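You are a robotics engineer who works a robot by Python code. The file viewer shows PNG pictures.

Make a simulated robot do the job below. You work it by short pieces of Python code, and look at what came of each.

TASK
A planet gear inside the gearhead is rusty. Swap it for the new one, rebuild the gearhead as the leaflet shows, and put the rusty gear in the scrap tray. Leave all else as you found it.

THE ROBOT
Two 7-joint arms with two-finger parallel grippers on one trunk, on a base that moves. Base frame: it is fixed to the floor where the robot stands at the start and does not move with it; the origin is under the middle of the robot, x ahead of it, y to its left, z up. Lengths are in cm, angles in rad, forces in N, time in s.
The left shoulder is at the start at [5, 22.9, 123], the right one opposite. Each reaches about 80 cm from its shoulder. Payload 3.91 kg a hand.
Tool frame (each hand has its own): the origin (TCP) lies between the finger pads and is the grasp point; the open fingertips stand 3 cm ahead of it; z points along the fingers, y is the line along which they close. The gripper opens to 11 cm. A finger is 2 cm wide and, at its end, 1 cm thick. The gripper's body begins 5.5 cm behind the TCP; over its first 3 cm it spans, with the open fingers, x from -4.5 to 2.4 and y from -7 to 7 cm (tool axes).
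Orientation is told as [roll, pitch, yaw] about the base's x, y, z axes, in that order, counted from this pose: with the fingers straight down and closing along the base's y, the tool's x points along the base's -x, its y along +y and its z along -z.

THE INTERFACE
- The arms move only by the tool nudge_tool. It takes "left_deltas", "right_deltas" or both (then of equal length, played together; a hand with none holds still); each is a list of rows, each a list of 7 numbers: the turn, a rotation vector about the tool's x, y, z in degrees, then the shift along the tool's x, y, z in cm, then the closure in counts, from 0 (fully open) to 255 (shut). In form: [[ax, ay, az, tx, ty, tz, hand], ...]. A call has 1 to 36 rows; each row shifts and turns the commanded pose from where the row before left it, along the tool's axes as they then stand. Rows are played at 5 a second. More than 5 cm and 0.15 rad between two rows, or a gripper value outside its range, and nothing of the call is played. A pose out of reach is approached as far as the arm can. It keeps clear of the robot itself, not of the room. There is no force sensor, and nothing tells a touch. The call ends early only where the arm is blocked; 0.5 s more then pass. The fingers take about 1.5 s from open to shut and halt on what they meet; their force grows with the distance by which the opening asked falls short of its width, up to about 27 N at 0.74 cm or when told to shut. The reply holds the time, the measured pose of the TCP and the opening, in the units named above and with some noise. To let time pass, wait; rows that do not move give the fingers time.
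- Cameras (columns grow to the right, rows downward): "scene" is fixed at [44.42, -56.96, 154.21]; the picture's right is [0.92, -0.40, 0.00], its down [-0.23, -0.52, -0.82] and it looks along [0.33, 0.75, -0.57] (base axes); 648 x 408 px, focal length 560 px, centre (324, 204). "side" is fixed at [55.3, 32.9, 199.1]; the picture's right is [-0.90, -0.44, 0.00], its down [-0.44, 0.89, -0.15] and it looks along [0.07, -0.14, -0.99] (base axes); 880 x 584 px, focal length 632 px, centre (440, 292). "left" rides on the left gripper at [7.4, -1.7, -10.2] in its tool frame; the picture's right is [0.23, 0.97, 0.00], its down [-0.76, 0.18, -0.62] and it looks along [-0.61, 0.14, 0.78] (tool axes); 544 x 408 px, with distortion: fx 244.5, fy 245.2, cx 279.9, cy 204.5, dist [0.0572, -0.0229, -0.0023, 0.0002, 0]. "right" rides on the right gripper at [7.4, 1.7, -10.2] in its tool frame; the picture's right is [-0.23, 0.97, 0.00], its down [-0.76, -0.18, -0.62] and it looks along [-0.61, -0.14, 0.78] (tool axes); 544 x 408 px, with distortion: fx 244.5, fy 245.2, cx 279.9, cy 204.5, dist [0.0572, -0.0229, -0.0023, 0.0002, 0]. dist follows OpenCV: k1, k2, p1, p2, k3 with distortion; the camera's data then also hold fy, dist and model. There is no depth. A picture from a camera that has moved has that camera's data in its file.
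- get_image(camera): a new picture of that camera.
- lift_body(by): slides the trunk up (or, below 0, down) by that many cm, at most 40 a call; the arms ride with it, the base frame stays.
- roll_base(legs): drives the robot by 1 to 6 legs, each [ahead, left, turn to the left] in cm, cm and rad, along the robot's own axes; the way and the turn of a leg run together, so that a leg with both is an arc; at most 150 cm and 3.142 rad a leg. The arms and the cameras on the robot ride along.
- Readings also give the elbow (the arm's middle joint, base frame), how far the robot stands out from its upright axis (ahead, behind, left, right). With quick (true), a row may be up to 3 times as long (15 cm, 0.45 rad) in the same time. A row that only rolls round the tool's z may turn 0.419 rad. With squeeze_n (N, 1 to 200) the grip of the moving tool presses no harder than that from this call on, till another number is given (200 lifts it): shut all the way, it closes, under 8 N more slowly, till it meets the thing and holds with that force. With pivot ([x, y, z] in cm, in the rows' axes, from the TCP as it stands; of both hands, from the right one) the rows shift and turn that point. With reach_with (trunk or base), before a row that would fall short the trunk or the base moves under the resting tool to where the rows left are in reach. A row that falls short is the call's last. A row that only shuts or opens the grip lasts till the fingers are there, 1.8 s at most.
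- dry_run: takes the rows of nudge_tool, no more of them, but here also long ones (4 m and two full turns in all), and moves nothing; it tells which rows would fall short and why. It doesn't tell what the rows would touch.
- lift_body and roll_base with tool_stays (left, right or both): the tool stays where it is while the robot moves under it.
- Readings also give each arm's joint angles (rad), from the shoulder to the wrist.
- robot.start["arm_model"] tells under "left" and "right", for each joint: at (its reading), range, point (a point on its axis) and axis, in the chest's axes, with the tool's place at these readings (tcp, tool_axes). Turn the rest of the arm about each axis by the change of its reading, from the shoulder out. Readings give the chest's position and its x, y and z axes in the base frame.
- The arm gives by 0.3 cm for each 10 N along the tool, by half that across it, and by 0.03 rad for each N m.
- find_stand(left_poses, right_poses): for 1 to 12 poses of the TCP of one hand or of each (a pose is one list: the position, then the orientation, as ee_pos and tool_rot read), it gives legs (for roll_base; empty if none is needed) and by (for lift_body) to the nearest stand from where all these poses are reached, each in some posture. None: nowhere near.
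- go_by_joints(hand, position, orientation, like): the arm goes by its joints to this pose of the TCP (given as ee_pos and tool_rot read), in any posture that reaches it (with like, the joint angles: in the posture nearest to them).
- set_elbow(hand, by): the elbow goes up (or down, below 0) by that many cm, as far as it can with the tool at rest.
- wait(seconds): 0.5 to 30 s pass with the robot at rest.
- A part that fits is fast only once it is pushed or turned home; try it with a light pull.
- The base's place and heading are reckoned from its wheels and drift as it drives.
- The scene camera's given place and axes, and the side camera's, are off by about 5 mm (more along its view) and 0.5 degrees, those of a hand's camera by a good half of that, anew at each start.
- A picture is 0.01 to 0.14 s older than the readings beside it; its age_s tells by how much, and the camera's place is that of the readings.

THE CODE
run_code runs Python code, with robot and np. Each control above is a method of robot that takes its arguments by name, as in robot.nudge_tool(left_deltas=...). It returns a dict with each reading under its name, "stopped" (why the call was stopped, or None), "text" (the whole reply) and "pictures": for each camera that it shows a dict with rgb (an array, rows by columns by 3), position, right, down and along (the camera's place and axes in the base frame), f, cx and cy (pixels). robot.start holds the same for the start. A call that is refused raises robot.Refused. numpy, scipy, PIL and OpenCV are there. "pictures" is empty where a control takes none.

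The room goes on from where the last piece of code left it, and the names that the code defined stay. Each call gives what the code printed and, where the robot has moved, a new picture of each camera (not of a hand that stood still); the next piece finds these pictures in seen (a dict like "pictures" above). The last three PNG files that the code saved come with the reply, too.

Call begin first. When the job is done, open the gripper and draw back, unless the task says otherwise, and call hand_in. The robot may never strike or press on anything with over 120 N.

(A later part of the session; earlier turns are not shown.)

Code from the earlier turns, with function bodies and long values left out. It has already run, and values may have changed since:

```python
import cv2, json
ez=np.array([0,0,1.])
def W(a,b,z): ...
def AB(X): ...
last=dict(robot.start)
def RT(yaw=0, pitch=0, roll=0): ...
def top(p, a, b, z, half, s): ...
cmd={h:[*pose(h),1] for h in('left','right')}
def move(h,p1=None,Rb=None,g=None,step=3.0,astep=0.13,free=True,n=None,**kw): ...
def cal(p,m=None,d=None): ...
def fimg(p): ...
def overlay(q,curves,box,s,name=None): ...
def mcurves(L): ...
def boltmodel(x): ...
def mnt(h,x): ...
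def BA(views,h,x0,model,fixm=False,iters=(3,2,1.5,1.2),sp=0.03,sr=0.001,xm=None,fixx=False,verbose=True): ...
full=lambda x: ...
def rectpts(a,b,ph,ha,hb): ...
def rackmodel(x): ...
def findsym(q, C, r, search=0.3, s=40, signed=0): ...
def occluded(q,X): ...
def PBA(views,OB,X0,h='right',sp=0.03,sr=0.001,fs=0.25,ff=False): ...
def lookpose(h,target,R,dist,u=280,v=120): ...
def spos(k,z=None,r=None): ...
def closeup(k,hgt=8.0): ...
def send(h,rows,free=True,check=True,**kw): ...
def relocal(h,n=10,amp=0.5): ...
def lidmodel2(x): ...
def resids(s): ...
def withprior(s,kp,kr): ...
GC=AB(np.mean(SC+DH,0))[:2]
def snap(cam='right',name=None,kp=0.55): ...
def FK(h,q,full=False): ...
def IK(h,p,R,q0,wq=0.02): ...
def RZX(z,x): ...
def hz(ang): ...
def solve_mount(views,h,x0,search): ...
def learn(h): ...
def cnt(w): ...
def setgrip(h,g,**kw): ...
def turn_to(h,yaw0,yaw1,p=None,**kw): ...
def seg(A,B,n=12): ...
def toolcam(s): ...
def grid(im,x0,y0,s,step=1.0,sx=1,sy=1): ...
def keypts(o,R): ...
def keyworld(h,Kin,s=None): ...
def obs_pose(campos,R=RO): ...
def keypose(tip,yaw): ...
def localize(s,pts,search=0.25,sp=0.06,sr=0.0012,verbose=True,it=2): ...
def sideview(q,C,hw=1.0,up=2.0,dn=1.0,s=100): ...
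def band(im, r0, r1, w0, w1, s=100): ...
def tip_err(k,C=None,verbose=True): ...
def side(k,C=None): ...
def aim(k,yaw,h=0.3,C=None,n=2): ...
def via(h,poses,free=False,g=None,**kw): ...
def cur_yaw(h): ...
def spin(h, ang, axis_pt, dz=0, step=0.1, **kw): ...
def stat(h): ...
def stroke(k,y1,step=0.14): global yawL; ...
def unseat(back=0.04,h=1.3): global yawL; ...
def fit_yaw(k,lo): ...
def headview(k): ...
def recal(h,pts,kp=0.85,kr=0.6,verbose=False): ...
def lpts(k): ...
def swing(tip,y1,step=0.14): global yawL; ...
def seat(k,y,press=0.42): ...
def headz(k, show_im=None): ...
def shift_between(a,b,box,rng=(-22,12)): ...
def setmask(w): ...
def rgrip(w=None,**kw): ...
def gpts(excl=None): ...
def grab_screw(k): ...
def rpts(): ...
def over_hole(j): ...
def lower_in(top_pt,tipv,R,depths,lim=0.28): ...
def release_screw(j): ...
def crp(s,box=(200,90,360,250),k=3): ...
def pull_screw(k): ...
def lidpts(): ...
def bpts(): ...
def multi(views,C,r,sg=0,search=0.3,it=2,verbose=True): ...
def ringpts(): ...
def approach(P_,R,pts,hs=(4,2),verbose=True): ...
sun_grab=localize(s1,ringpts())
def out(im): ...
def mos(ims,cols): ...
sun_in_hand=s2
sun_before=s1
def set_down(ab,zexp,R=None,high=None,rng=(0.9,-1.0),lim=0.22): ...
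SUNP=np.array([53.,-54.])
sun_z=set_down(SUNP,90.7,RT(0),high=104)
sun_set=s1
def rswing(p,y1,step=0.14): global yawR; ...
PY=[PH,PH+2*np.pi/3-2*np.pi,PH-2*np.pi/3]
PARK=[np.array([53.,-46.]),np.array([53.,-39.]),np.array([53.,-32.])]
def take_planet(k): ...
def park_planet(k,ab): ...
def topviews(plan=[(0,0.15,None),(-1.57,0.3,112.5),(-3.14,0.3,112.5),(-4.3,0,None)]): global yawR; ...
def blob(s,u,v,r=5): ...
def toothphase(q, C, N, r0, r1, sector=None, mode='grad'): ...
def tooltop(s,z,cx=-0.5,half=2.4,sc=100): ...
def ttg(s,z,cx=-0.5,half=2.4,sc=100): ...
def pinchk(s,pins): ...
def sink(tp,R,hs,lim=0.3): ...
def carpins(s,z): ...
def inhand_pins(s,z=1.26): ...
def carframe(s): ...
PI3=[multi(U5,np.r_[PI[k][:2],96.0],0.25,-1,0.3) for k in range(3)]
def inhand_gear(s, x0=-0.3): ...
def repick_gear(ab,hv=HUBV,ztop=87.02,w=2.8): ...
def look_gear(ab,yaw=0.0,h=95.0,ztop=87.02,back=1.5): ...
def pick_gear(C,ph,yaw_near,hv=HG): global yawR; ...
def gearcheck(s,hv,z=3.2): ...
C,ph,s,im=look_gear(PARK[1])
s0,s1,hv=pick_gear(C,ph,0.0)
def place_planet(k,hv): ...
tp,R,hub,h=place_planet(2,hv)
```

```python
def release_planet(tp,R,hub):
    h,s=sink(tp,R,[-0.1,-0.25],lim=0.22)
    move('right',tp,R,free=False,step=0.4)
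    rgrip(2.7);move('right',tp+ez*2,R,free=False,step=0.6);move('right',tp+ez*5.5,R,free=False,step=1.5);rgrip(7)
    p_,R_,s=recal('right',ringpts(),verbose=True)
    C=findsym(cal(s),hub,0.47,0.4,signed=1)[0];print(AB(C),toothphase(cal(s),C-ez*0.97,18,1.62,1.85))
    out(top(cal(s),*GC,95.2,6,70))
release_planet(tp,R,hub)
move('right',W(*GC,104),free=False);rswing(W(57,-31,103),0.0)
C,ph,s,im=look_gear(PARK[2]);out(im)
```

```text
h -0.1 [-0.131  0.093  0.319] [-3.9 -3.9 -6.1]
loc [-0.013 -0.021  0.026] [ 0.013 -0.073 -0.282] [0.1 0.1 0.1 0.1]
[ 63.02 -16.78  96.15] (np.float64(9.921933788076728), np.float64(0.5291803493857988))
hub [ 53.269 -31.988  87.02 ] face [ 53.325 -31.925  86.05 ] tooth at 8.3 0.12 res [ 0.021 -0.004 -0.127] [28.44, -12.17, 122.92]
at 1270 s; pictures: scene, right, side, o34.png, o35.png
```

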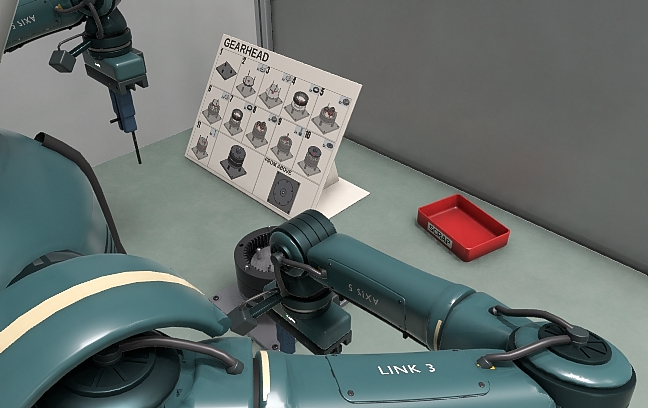

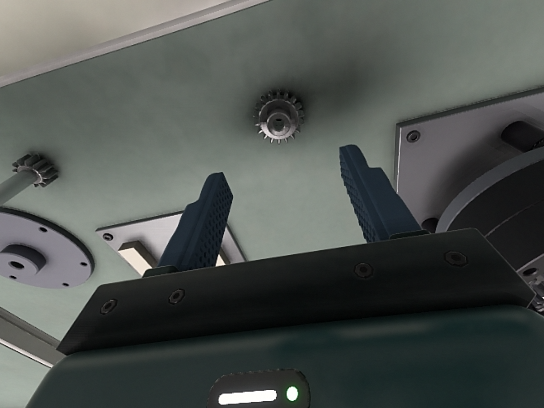

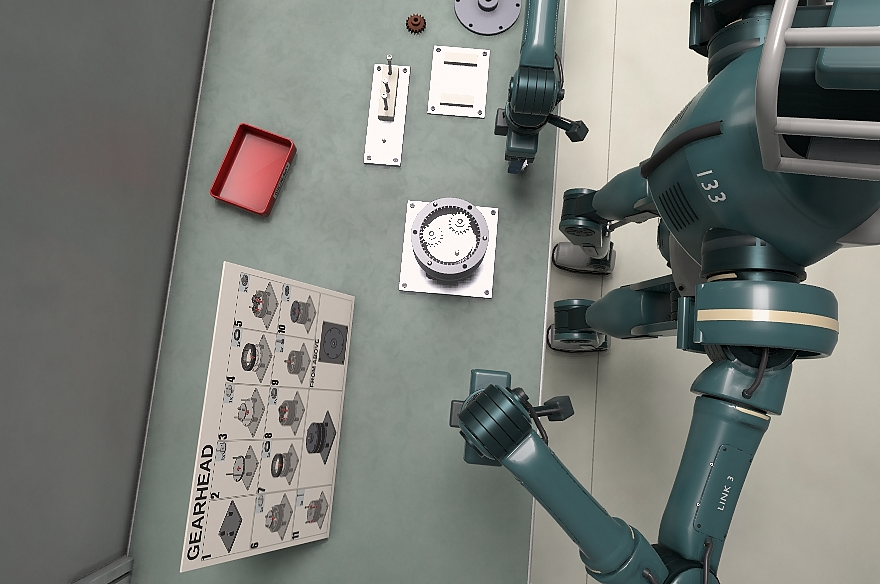

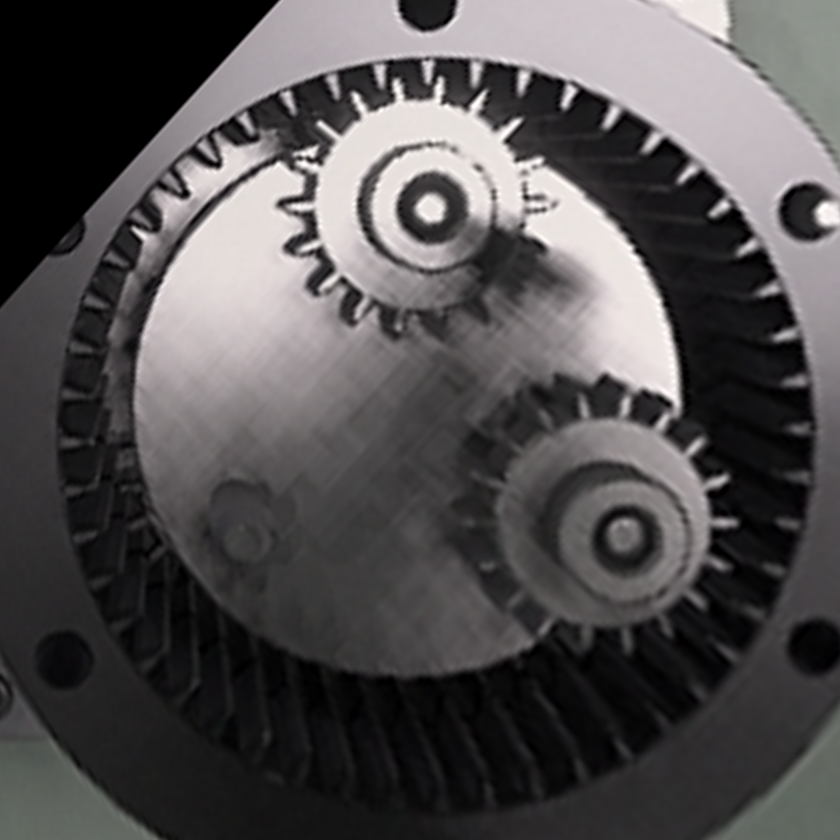

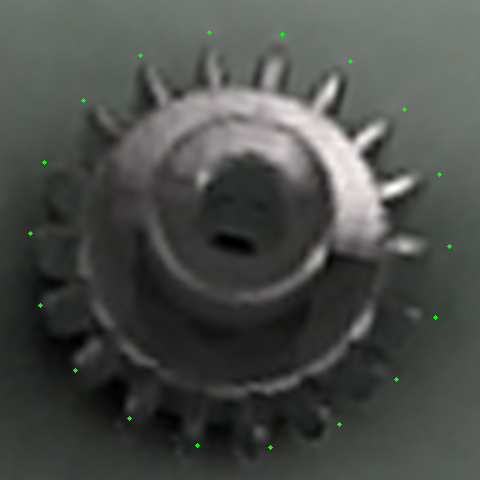

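```python
s0,s1,hv=pick_gear(C,ph,0.0)
mos([gearcheck(s0,hv),gearcheck(s1,hv)],2)
```

```text
2.2 [ 0.005 -0.036 -0.192] 122.91 
1.2 [-0.002 -0.015 -0.072] 122.91 
0.6 [ 0.051  0.012 -0.158] 122.91 
0.25 [0.07  0.038 0.021] 122.91 
0.0 [ 0.004 -0.007 -0.145] 122.91 [-0.32  0.01  2.2 ]
width 1.61
hub [-0.36  0.    2.2 ]
at 1280 s; pictures: scene, right, side, o36.png
```

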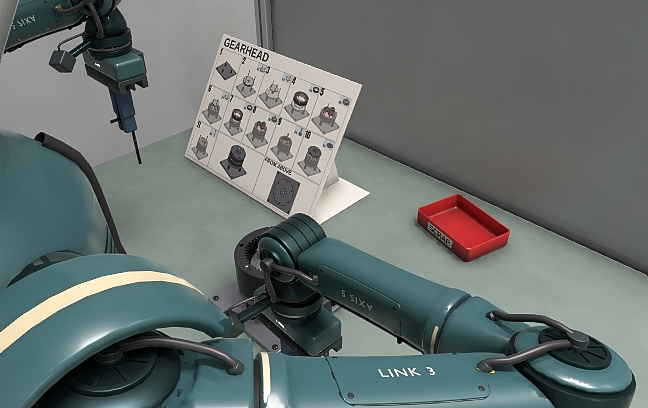

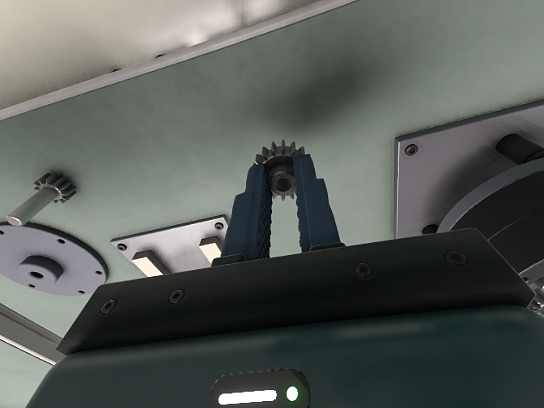

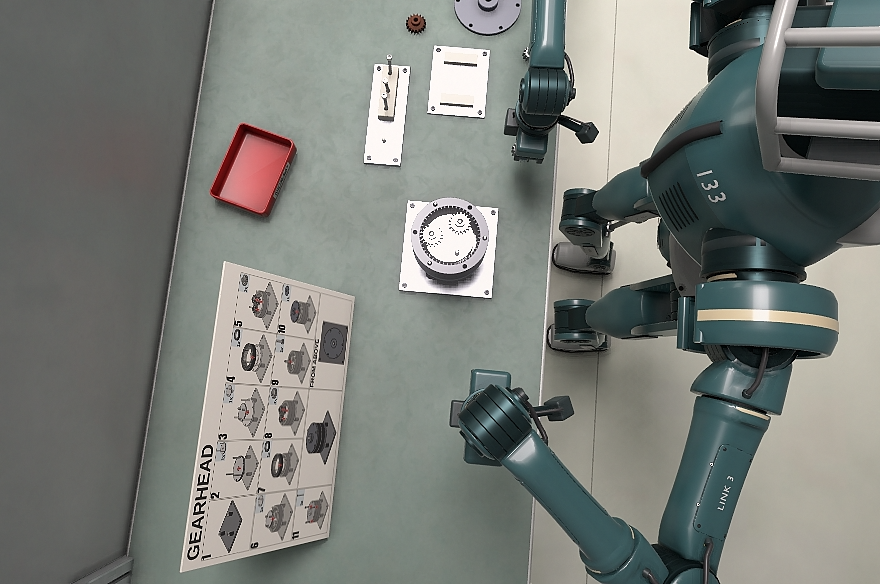

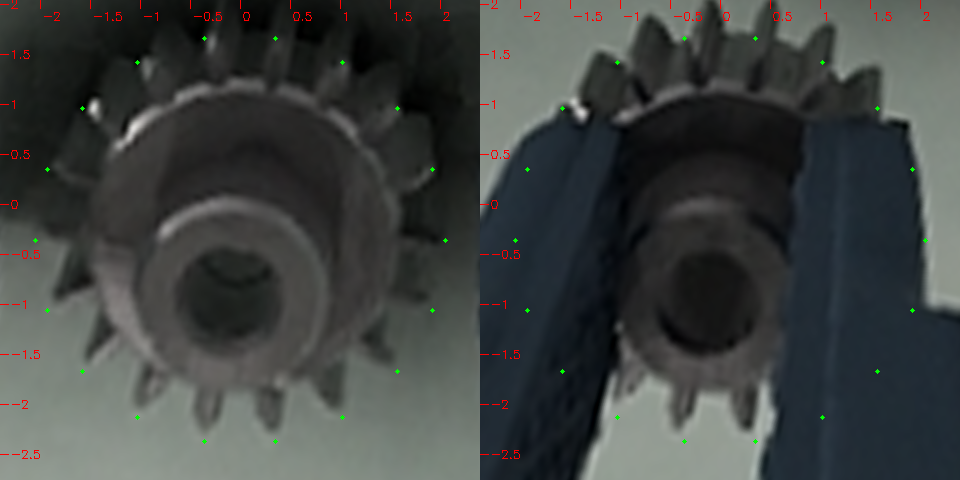

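```python
hv=np.array([-0.33,0.0,2.15]);PY0=list(PY);PY=[PY0[0],PY0[1]+0.025,PY0[2]]
move('right',W(55,-34,100),free=False)
tp,R,hub,h=place_planet(1,hv);PY=PY0
```

```text
loc [ 0.022 -0.015 -0.03 ] [ 0.095 -0.167  0.427] [0.  0.1 0.1 0.2]
loc [-0.039  0.023 -0.046] [0.039 0.024 0.319] [0.1 0.2 0.1 0.3]
yaw 2.139 res [ 0.076 -0.024  0.012] mrad [ 4.5 -0.3  0.8] w 1.61 q7 2.473
loc [-0.108 -0.022 -0.01 ] [-0.244  0.029  0.222] [0.2 0.1 0.3 0. ]
h 2.4 [-0.006  0.045  0.013] [-6.3  0.1  3.1]
h 2.0 [-0.012 -0.045  0.089] [-6.5  0.7  2.6]
h 1.7 [-0.008  0.045  0.078] [-4.4  0.3  3. ]
h 1.4 [-0.028  0.089  0.108] [-3.9  1.9  2.9]
h 1.1 [-0.026  0.02   0.063] [-3.3  2.   2.8]
h 0.8 [-0.02   0.048  0.015] [-1.9  3.4  2.5]
h 0.5 [-0.016  0.081  0.135] [-1.8  3.1  3.6]
h 0.25 [-0.082  0.115  0.04 ] [-3.3  2.7  2.8]
h 0.05 [-0.058  0.064  0.186] [-3.   2.   2.6]
None [-0.26  0.06  2.2 ]
at 1296 s; pictures: scene, right, side, o37.png
```

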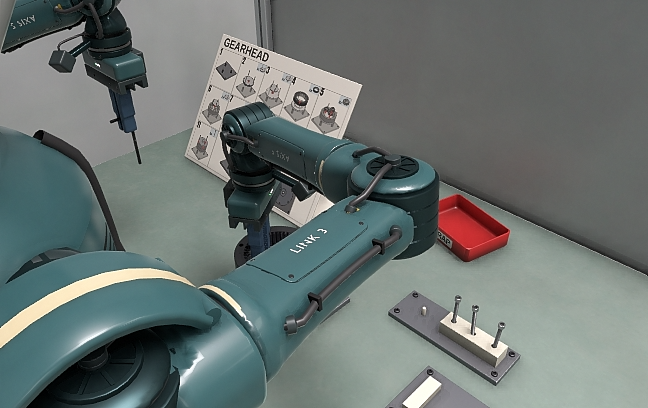

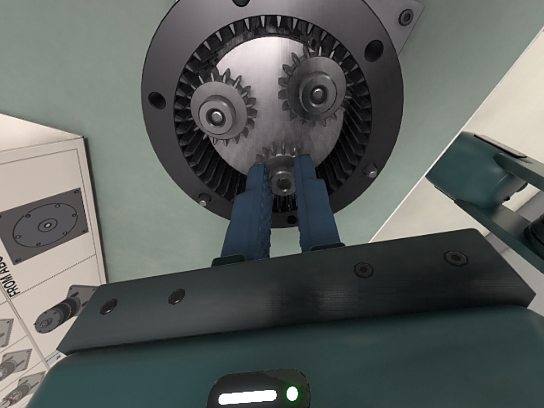

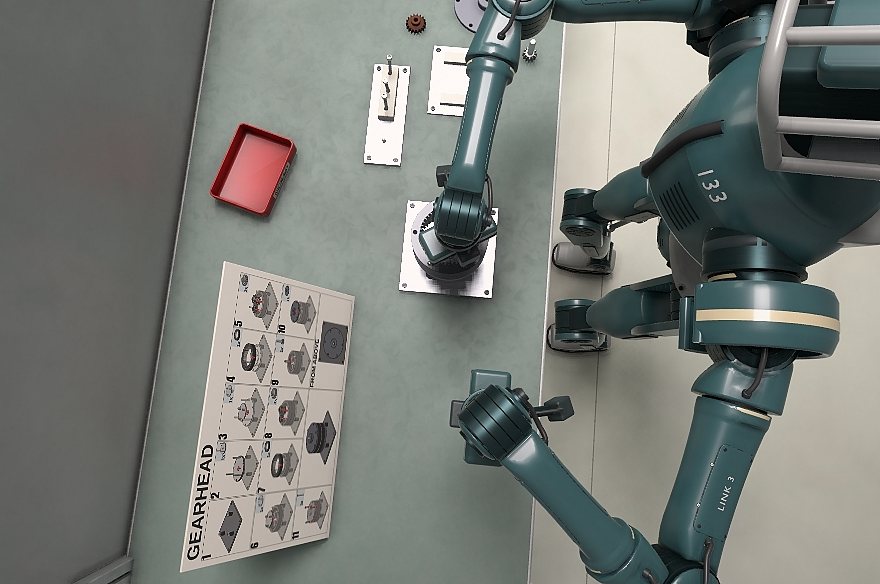

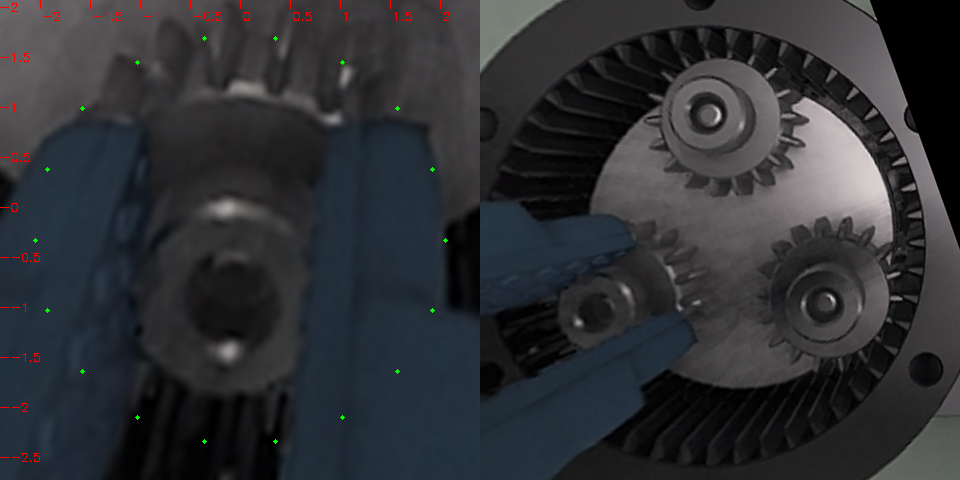

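```python
release_planet(tp,R,hub)
move('right',W(*GC,104),free=False)
U=topviews([(-4.1,0,None),(-3.14,0.3,112.5),(-1.57,0.3,112.5),(0,0.15,None)])
mos([top(cal(u),*GC,95.18,5.5,42) for u in U],2)
```

```text
h -0.1 [0.018 0.077 0.125] [-3.2  2.4  2.8]
h -0.25 [-0.022  0.091  0.238] [-2.8  1.2  2.1]
loc [ 0.002 -0.049 -0.038] [-0.236 -0.126  0.1  ] [0.1 0.2 0.1 0.3]
[ 62.982 -11.762  96.15 ] (np.float64(-9.467720022363055), np.float64(0.2213123958045722))
at 1311 s; pictures: scene, right, side, o38.png, o39.png
```

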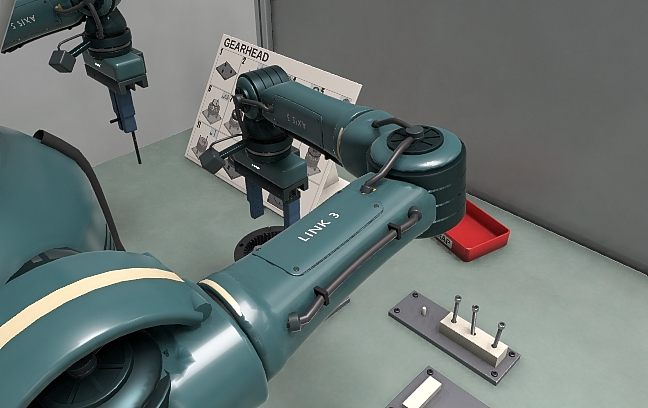

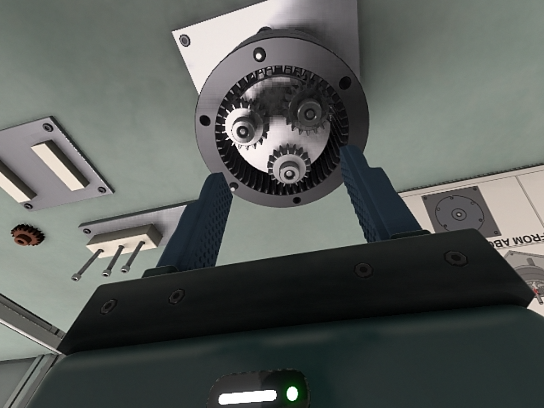

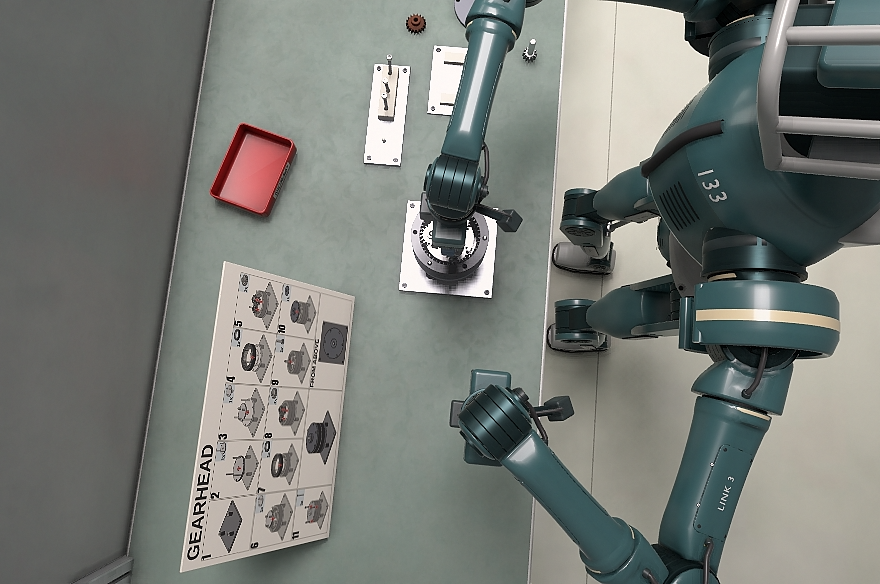

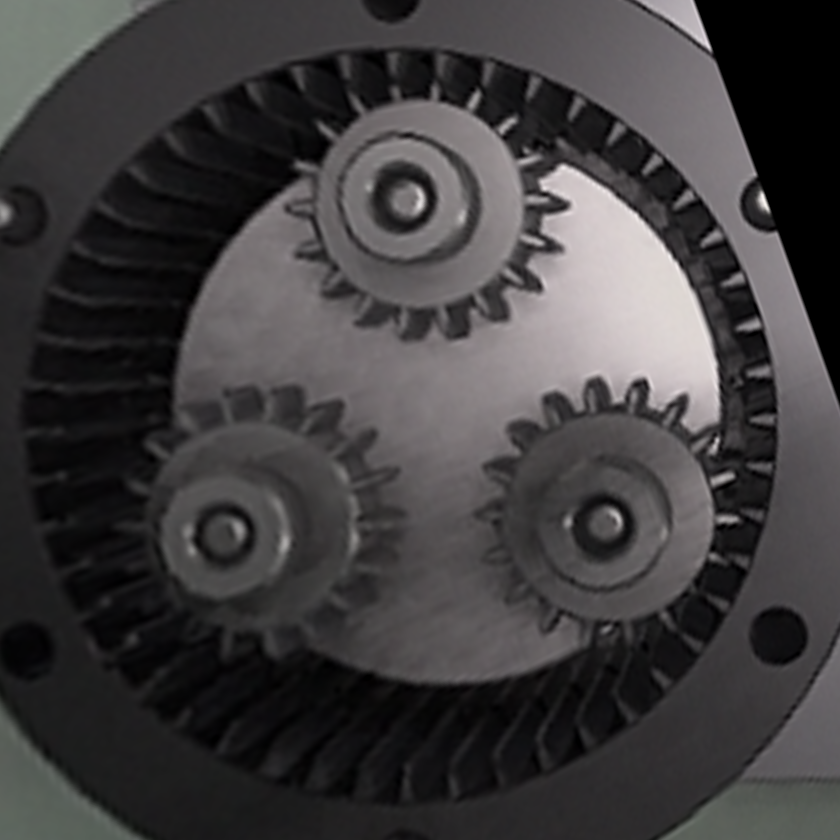

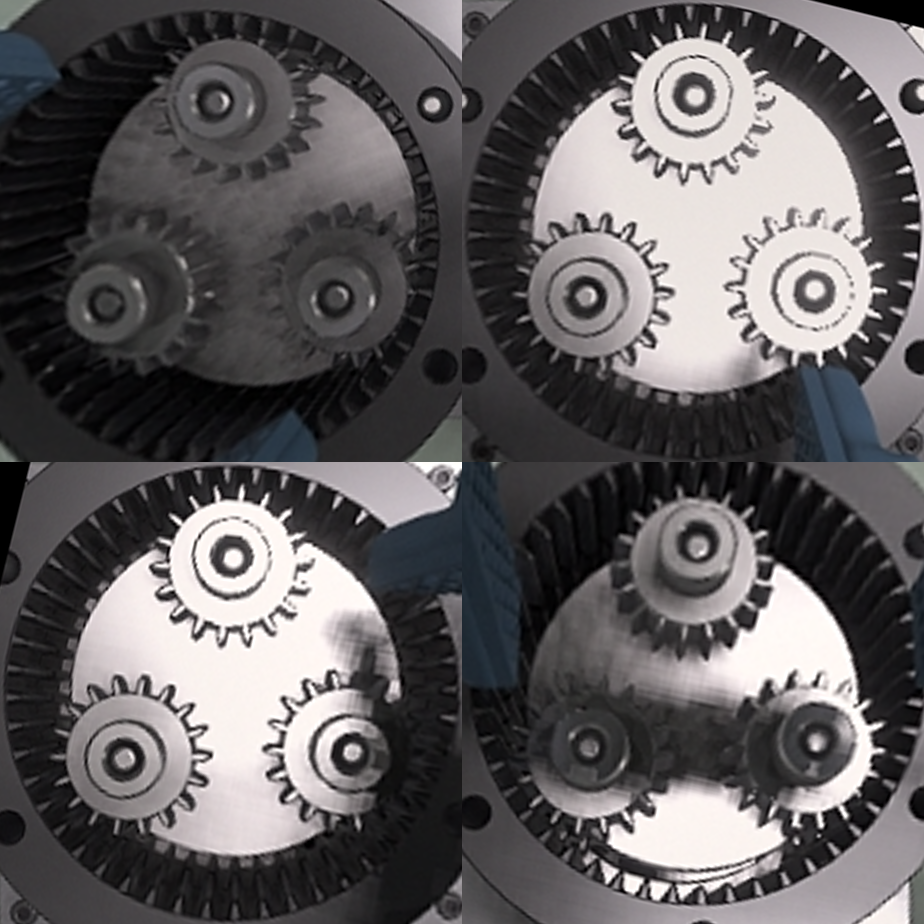

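```python
PC=[]
for k in range(3):
    hub=PI3[k].copy();hub[2]=96.15
    C=multi(U,hub,0.47,sg=1);PC.append(C)
    Cf=multi(U[:3],C-ez*0.97,1.5,sg=0,search=0.2)
    print('  phases',[tuple(np.round(toothphase(cal(u),np.r_[C[:2],95.18],18,1.62,1.85),2)) for u in U])
Cm=np.mean(PC,0);print('centre',AB(Cm),[round(np.degrees(np.arctan2(*(AB(c)-AB(Cm))[1::-1])),2) for c in PC])
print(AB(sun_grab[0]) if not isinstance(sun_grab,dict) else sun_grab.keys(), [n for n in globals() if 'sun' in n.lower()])
mos([cv2.resize(x['rgb'][80:280,160:400],(600,500)) for x in (sun_before,sun_in_hand,sun_set)],2)
```

```text
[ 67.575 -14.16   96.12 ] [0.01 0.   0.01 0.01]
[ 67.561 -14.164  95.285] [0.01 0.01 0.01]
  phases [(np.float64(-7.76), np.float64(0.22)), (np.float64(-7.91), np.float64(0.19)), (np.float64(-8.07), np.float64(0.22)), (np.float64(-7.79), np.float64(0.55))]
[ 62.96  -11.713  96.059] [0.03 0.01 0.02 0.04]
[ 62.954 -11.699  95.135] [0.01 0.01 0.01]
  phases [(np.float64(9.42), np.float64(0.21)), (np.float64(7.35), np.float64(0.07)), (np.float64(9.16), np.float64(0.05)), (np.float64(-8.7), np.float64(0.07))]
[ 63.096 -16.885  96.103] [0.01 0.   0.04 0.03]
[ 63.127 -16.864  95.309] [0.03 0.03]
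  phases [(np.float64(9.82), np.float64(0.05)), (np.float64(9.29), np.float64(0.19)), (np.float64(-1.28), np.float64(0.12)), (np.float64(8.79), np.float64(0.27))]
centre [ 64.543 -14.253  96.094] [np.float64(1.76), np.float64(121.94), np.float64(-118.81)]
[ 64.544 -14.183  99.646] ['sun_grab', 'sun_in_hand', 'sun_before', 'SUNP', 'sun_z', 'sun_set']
at 1311 s; pictures: o40.png
```

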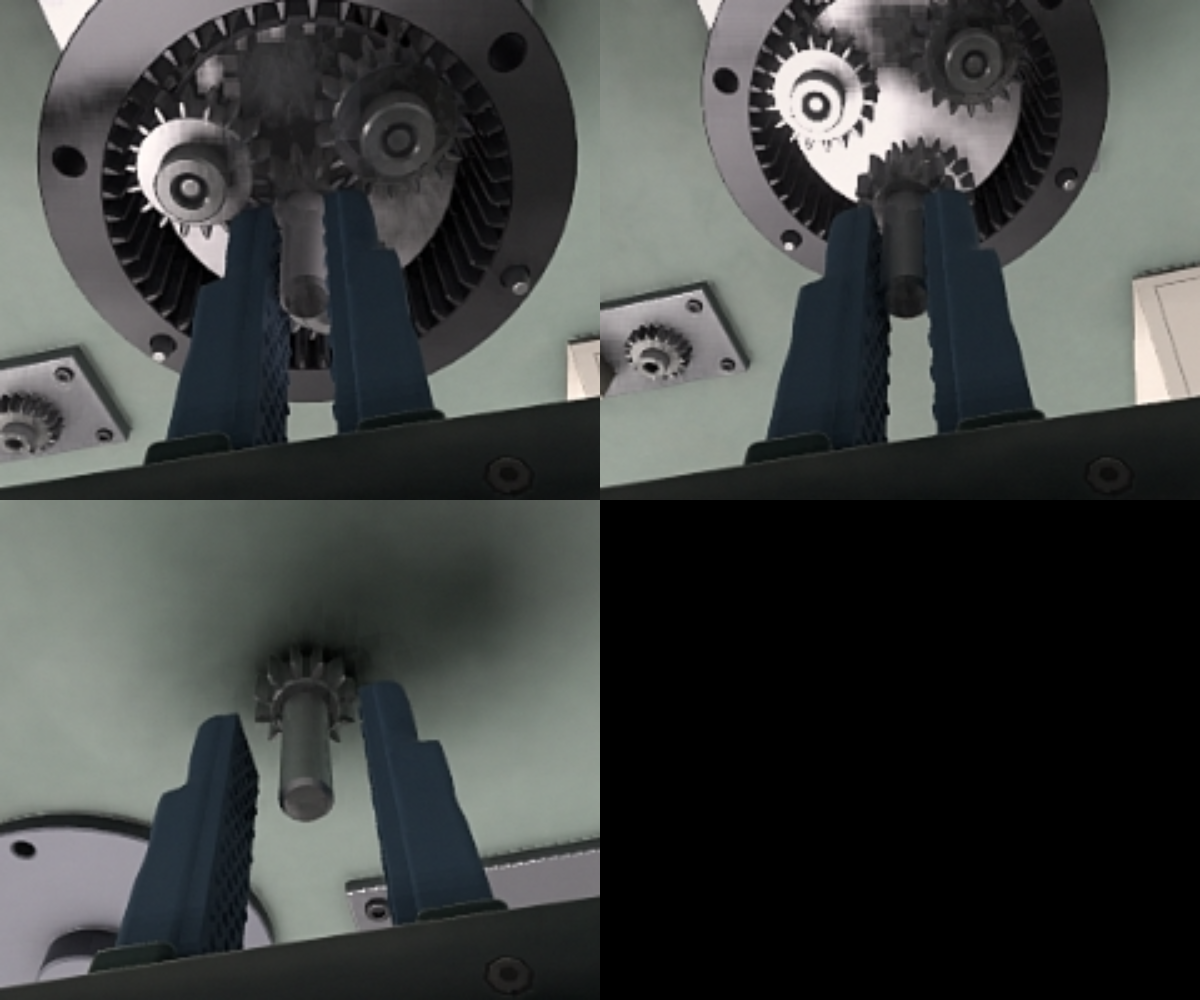

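```python
print(SUNP,sun_z,AB(sun_set['cp']),cur_yaw('right'))
rswing(W(58,-45,102),0.0)
R=RT(0.0);rgrip(4.5)
move('right',W(SUNP[0]+1.5,SUNP[1],96),R,free=False,step=2)
s=snap(kp=0.8);sA=s
print(AB(s['tp']-s['cp']),last['chest position'])
mos([top(cal(s),*SUNP,86.05,2.4,100),top(cal(s),*SUNP,90.3,2.4,100),top(cal(sun_set),*SUNP,86.05,2.4,100),top(cal(sun_set),*SUNP,90.3,2.4,100)],2)
```

```text
[ 53. -54.] 90.545 [ 53.    -54.     90.515] -1.1373147244717847e-16
[-0.133  0.034  0.019] [28.54, -12.41, 123.09]
at 1316 s; pictures: scene, right, side, o41.png
```

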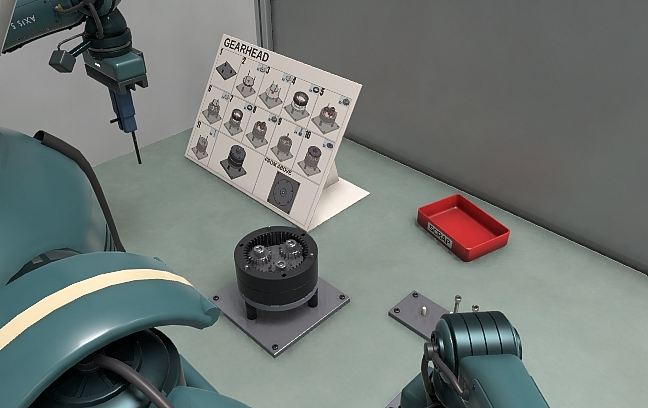

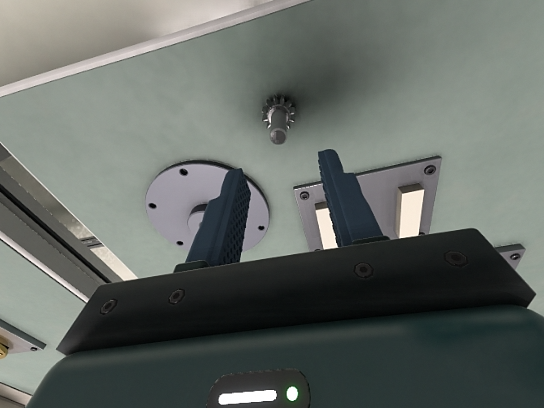

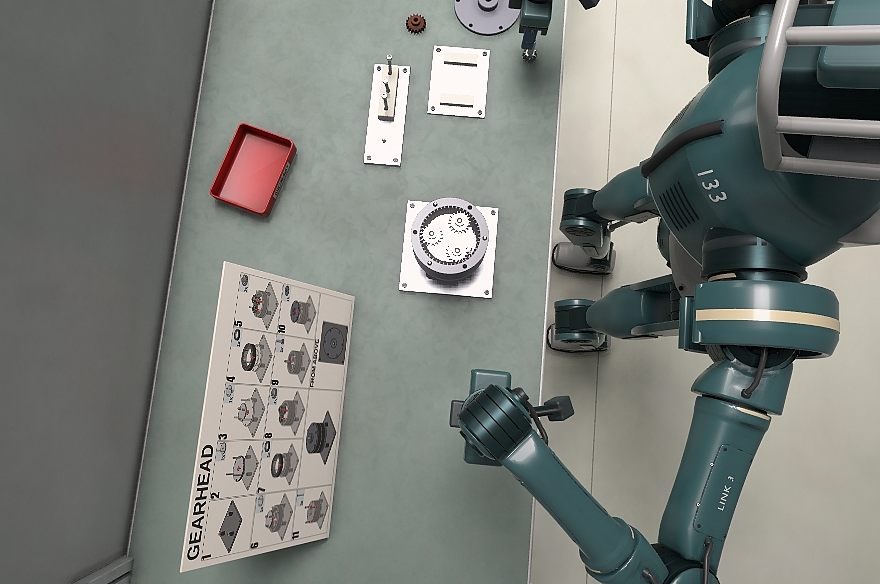

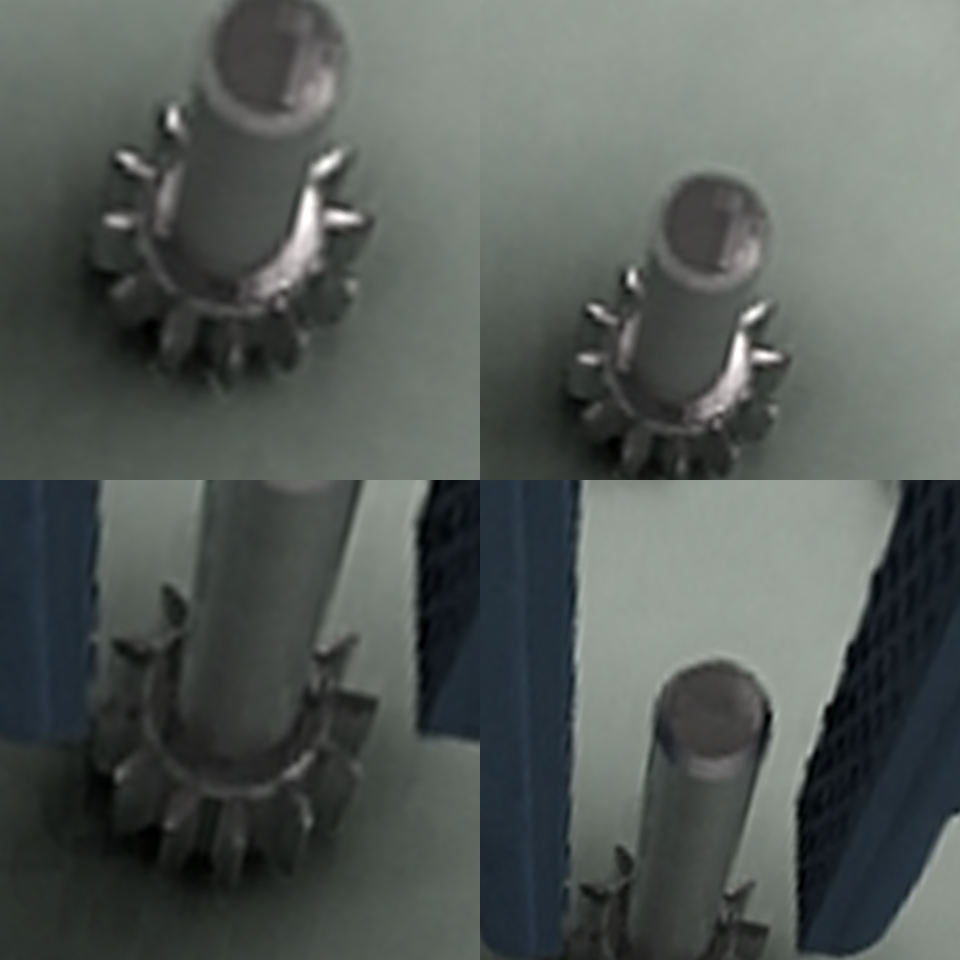

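```python
move('right',W(*SUNP,94.5),R,free=False,step=1);rgrip(3.2)
move('right',W(*SUNP,92),R,free=False,step=0.5);stat('right')
move('right',W(*SUNP,90.54),R,free=False,step=0.4);s=snap();stat('right')
def sunv(s): return [ttg(s,0.3,0,1.6,140),ttg(s,4.5,0,1.6,140)]
mos(sunv(s)+sunv(sun_set)+sunv(sun_in_hand),2)
```

```text
yaw -0.000 res [ 0.096 -0.097 -0.14 ] mrad [ 3.  1. -1.] w 3.23 q7 -2.239
yaw -0.000 res [-0.082  0.081 -0.16 ] mrad [ 3.  1. -1.] w 3.23 q7 -2.225
at 1320 s; pictures: scene, right, side, o42.png
```

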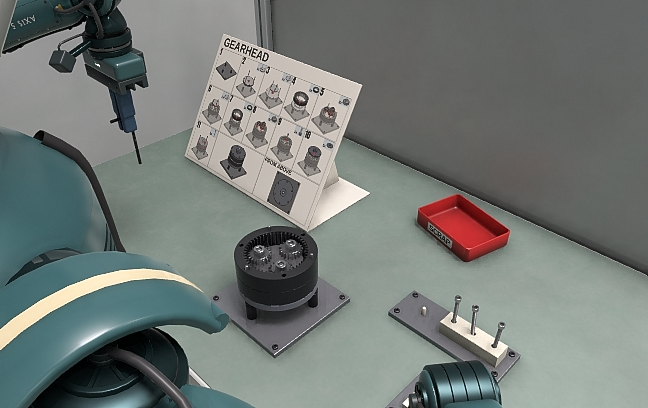

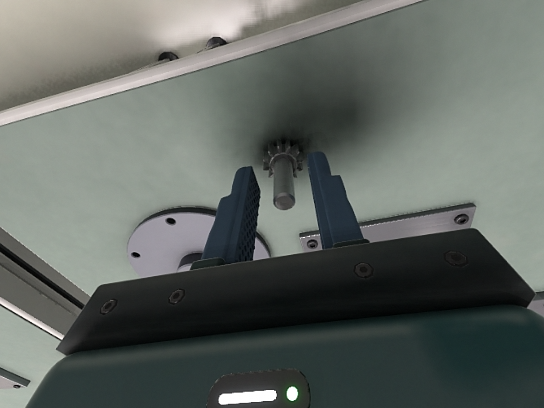

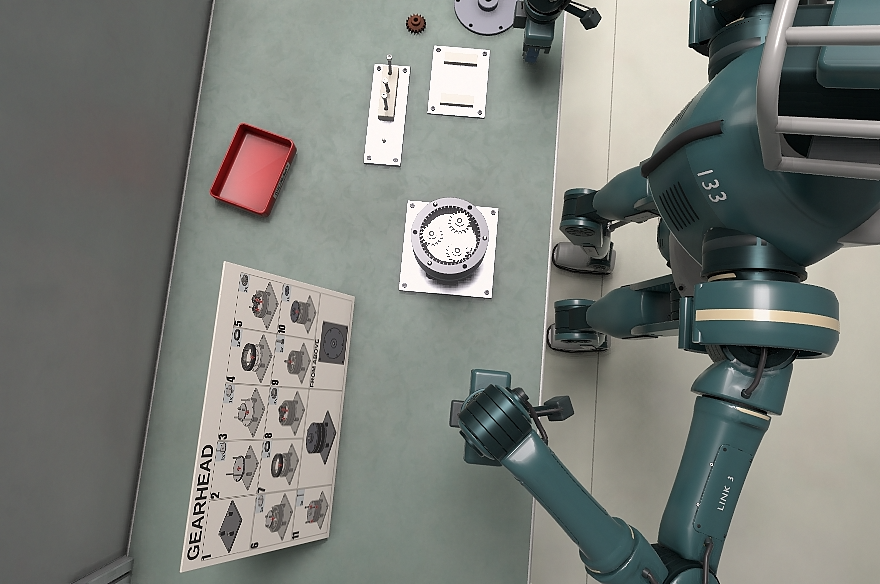

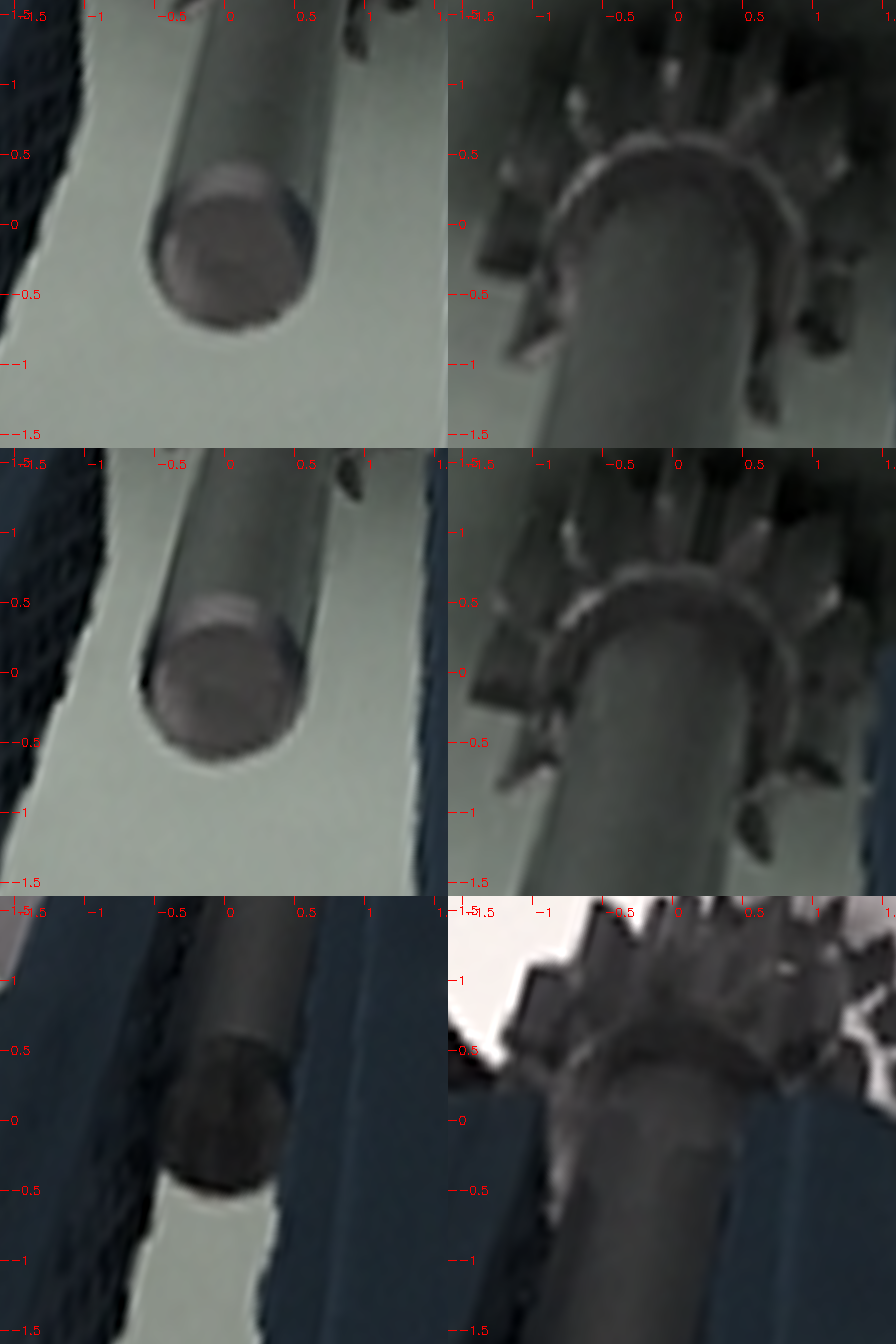

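```python
p=cmd['right'][0]+R@np.array([-0.1,0.06,-0.1]);move('right',p,R,free=False)
rgrip(1.9);w=rgrip();print(w);sg=snap();stat('right');sun_grab2=cmd['right'][0].copy()
assert 0.9<w<1.25
move('right',p+ez*1,free=False,step=0.4);move('right',p+ez*5,free=False,step=1.2);s1=snap()
mos(sunv(sg)+sunv(s1)+sunv(sun_in_hand),2)
```

```text
1.12
yaw -0.000 res [ 0.     0.046 -0.09 ] mrad [ 1.  1. -1.] w 1.12 q7 -2.222
at 1324 s; pictures: scene, right, side, o43.png
```

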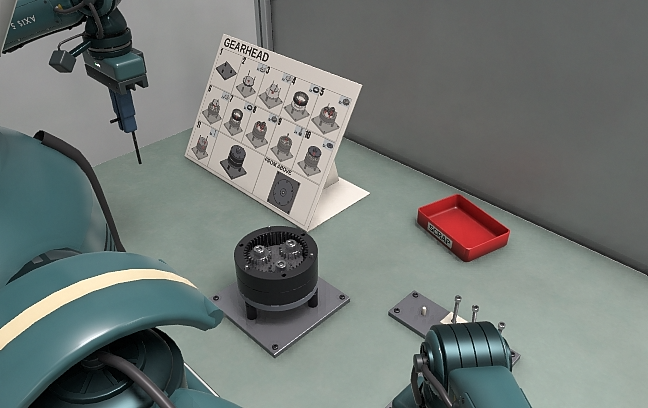

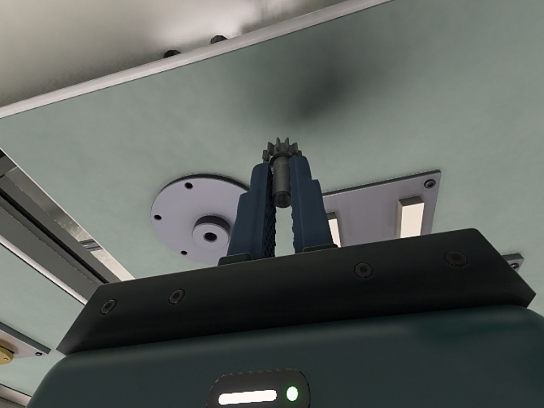

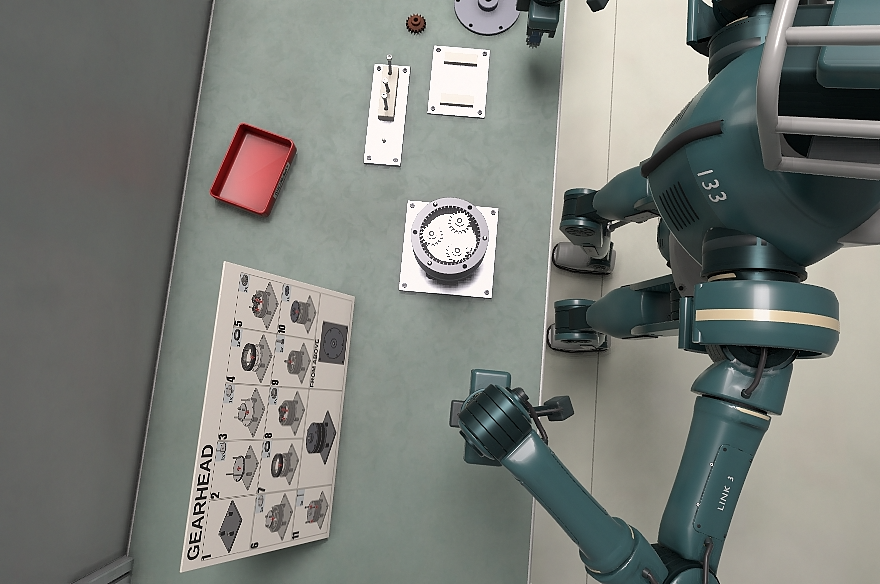

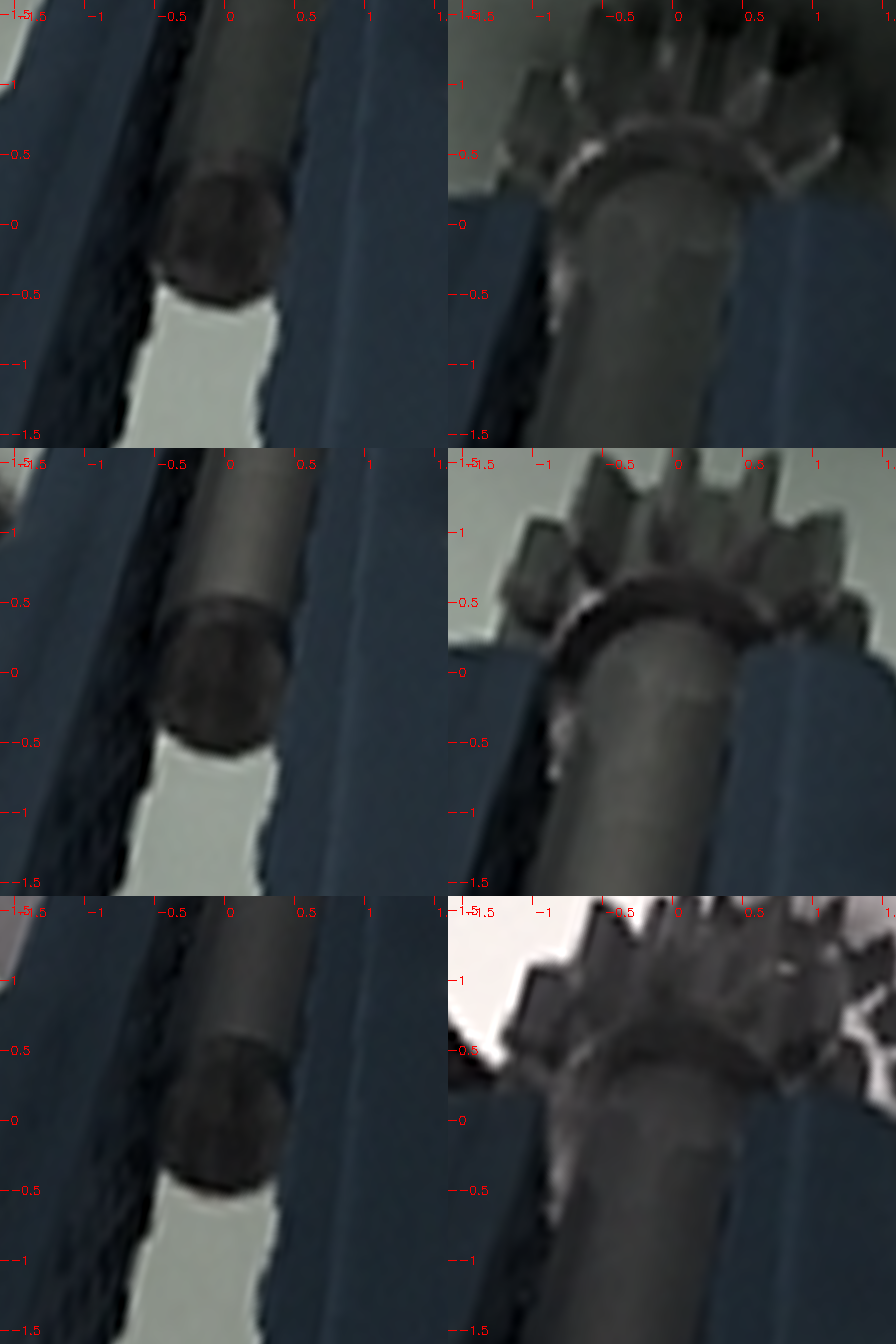

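```python
move('right',W(57,-50,100),free=False)
move('right',W(62,-38,107),free=False)
ys=0.04;R=RT(ys);tp=W(64.51,-14.215,99.65)
rswing(tp+ez*8,ys);recal('right',ringpts(),verbose=True)
move('right',tp+ez*4,R,free=False,step=1.5);recal('right',ringpts(),verbose=True)
move('right',tp+ez*2,R,free=False,step=1.0);recal('right',ringpts(),kp=0.5,verbose=True)
h,s=sink(tp,R,[1.5,1.2,1.0,0.8,0.6,0.4,0.2,0.05],lim=0.25)
print(h);mos([ttg(s,4.5,0,3.2,80),ttg(sun_before,4.5,0,3.2,80)],2)
```

```text
loc [-0.003  0.016  0.001] [-0.064 -0.031  0.672] [0.1 0.1 0.1 0.1 0.4]
loc [ 0.065 -0.078 -0.003] [-0.191 -0.247  0.298] [0.1 0.1 0.1 0.1]
loc [-0.008 -0.03  -0.06 ] [0.028 0.001 0.03 ] [0.1 0.2 0.1 0.1]
h 1.5 [-0.022  0.006  0.01 ] [ 1.  -3.5 -0.3]
h 1.2 [ 0.027 -0.062  0.029] [ 0.6 -4.  -0.1]
h 1.0 [ 0.049 -0.044  0.094] [-0.4 -4.5  0.1]
h 0.8 [-0.067  0.117  0.083] [ 1.2 -4.   0.7]
h 0.6 [ 0.036 -0.007  0.037] [ 1.3 -2.5  0.3]
h 0.4 [0.007 0.079 0.04 ] [ 0.8 -3.5 -0.4]
h 0.2 [0.019 0.031 0.096] [ 1.2 -3.1  0.6]
h 0.05 [ 0.053 -0.023  0.135] [ 0.6 -3.5  0.2]
None
at 1336 s; pictures: scene, right, side, o44.png
```

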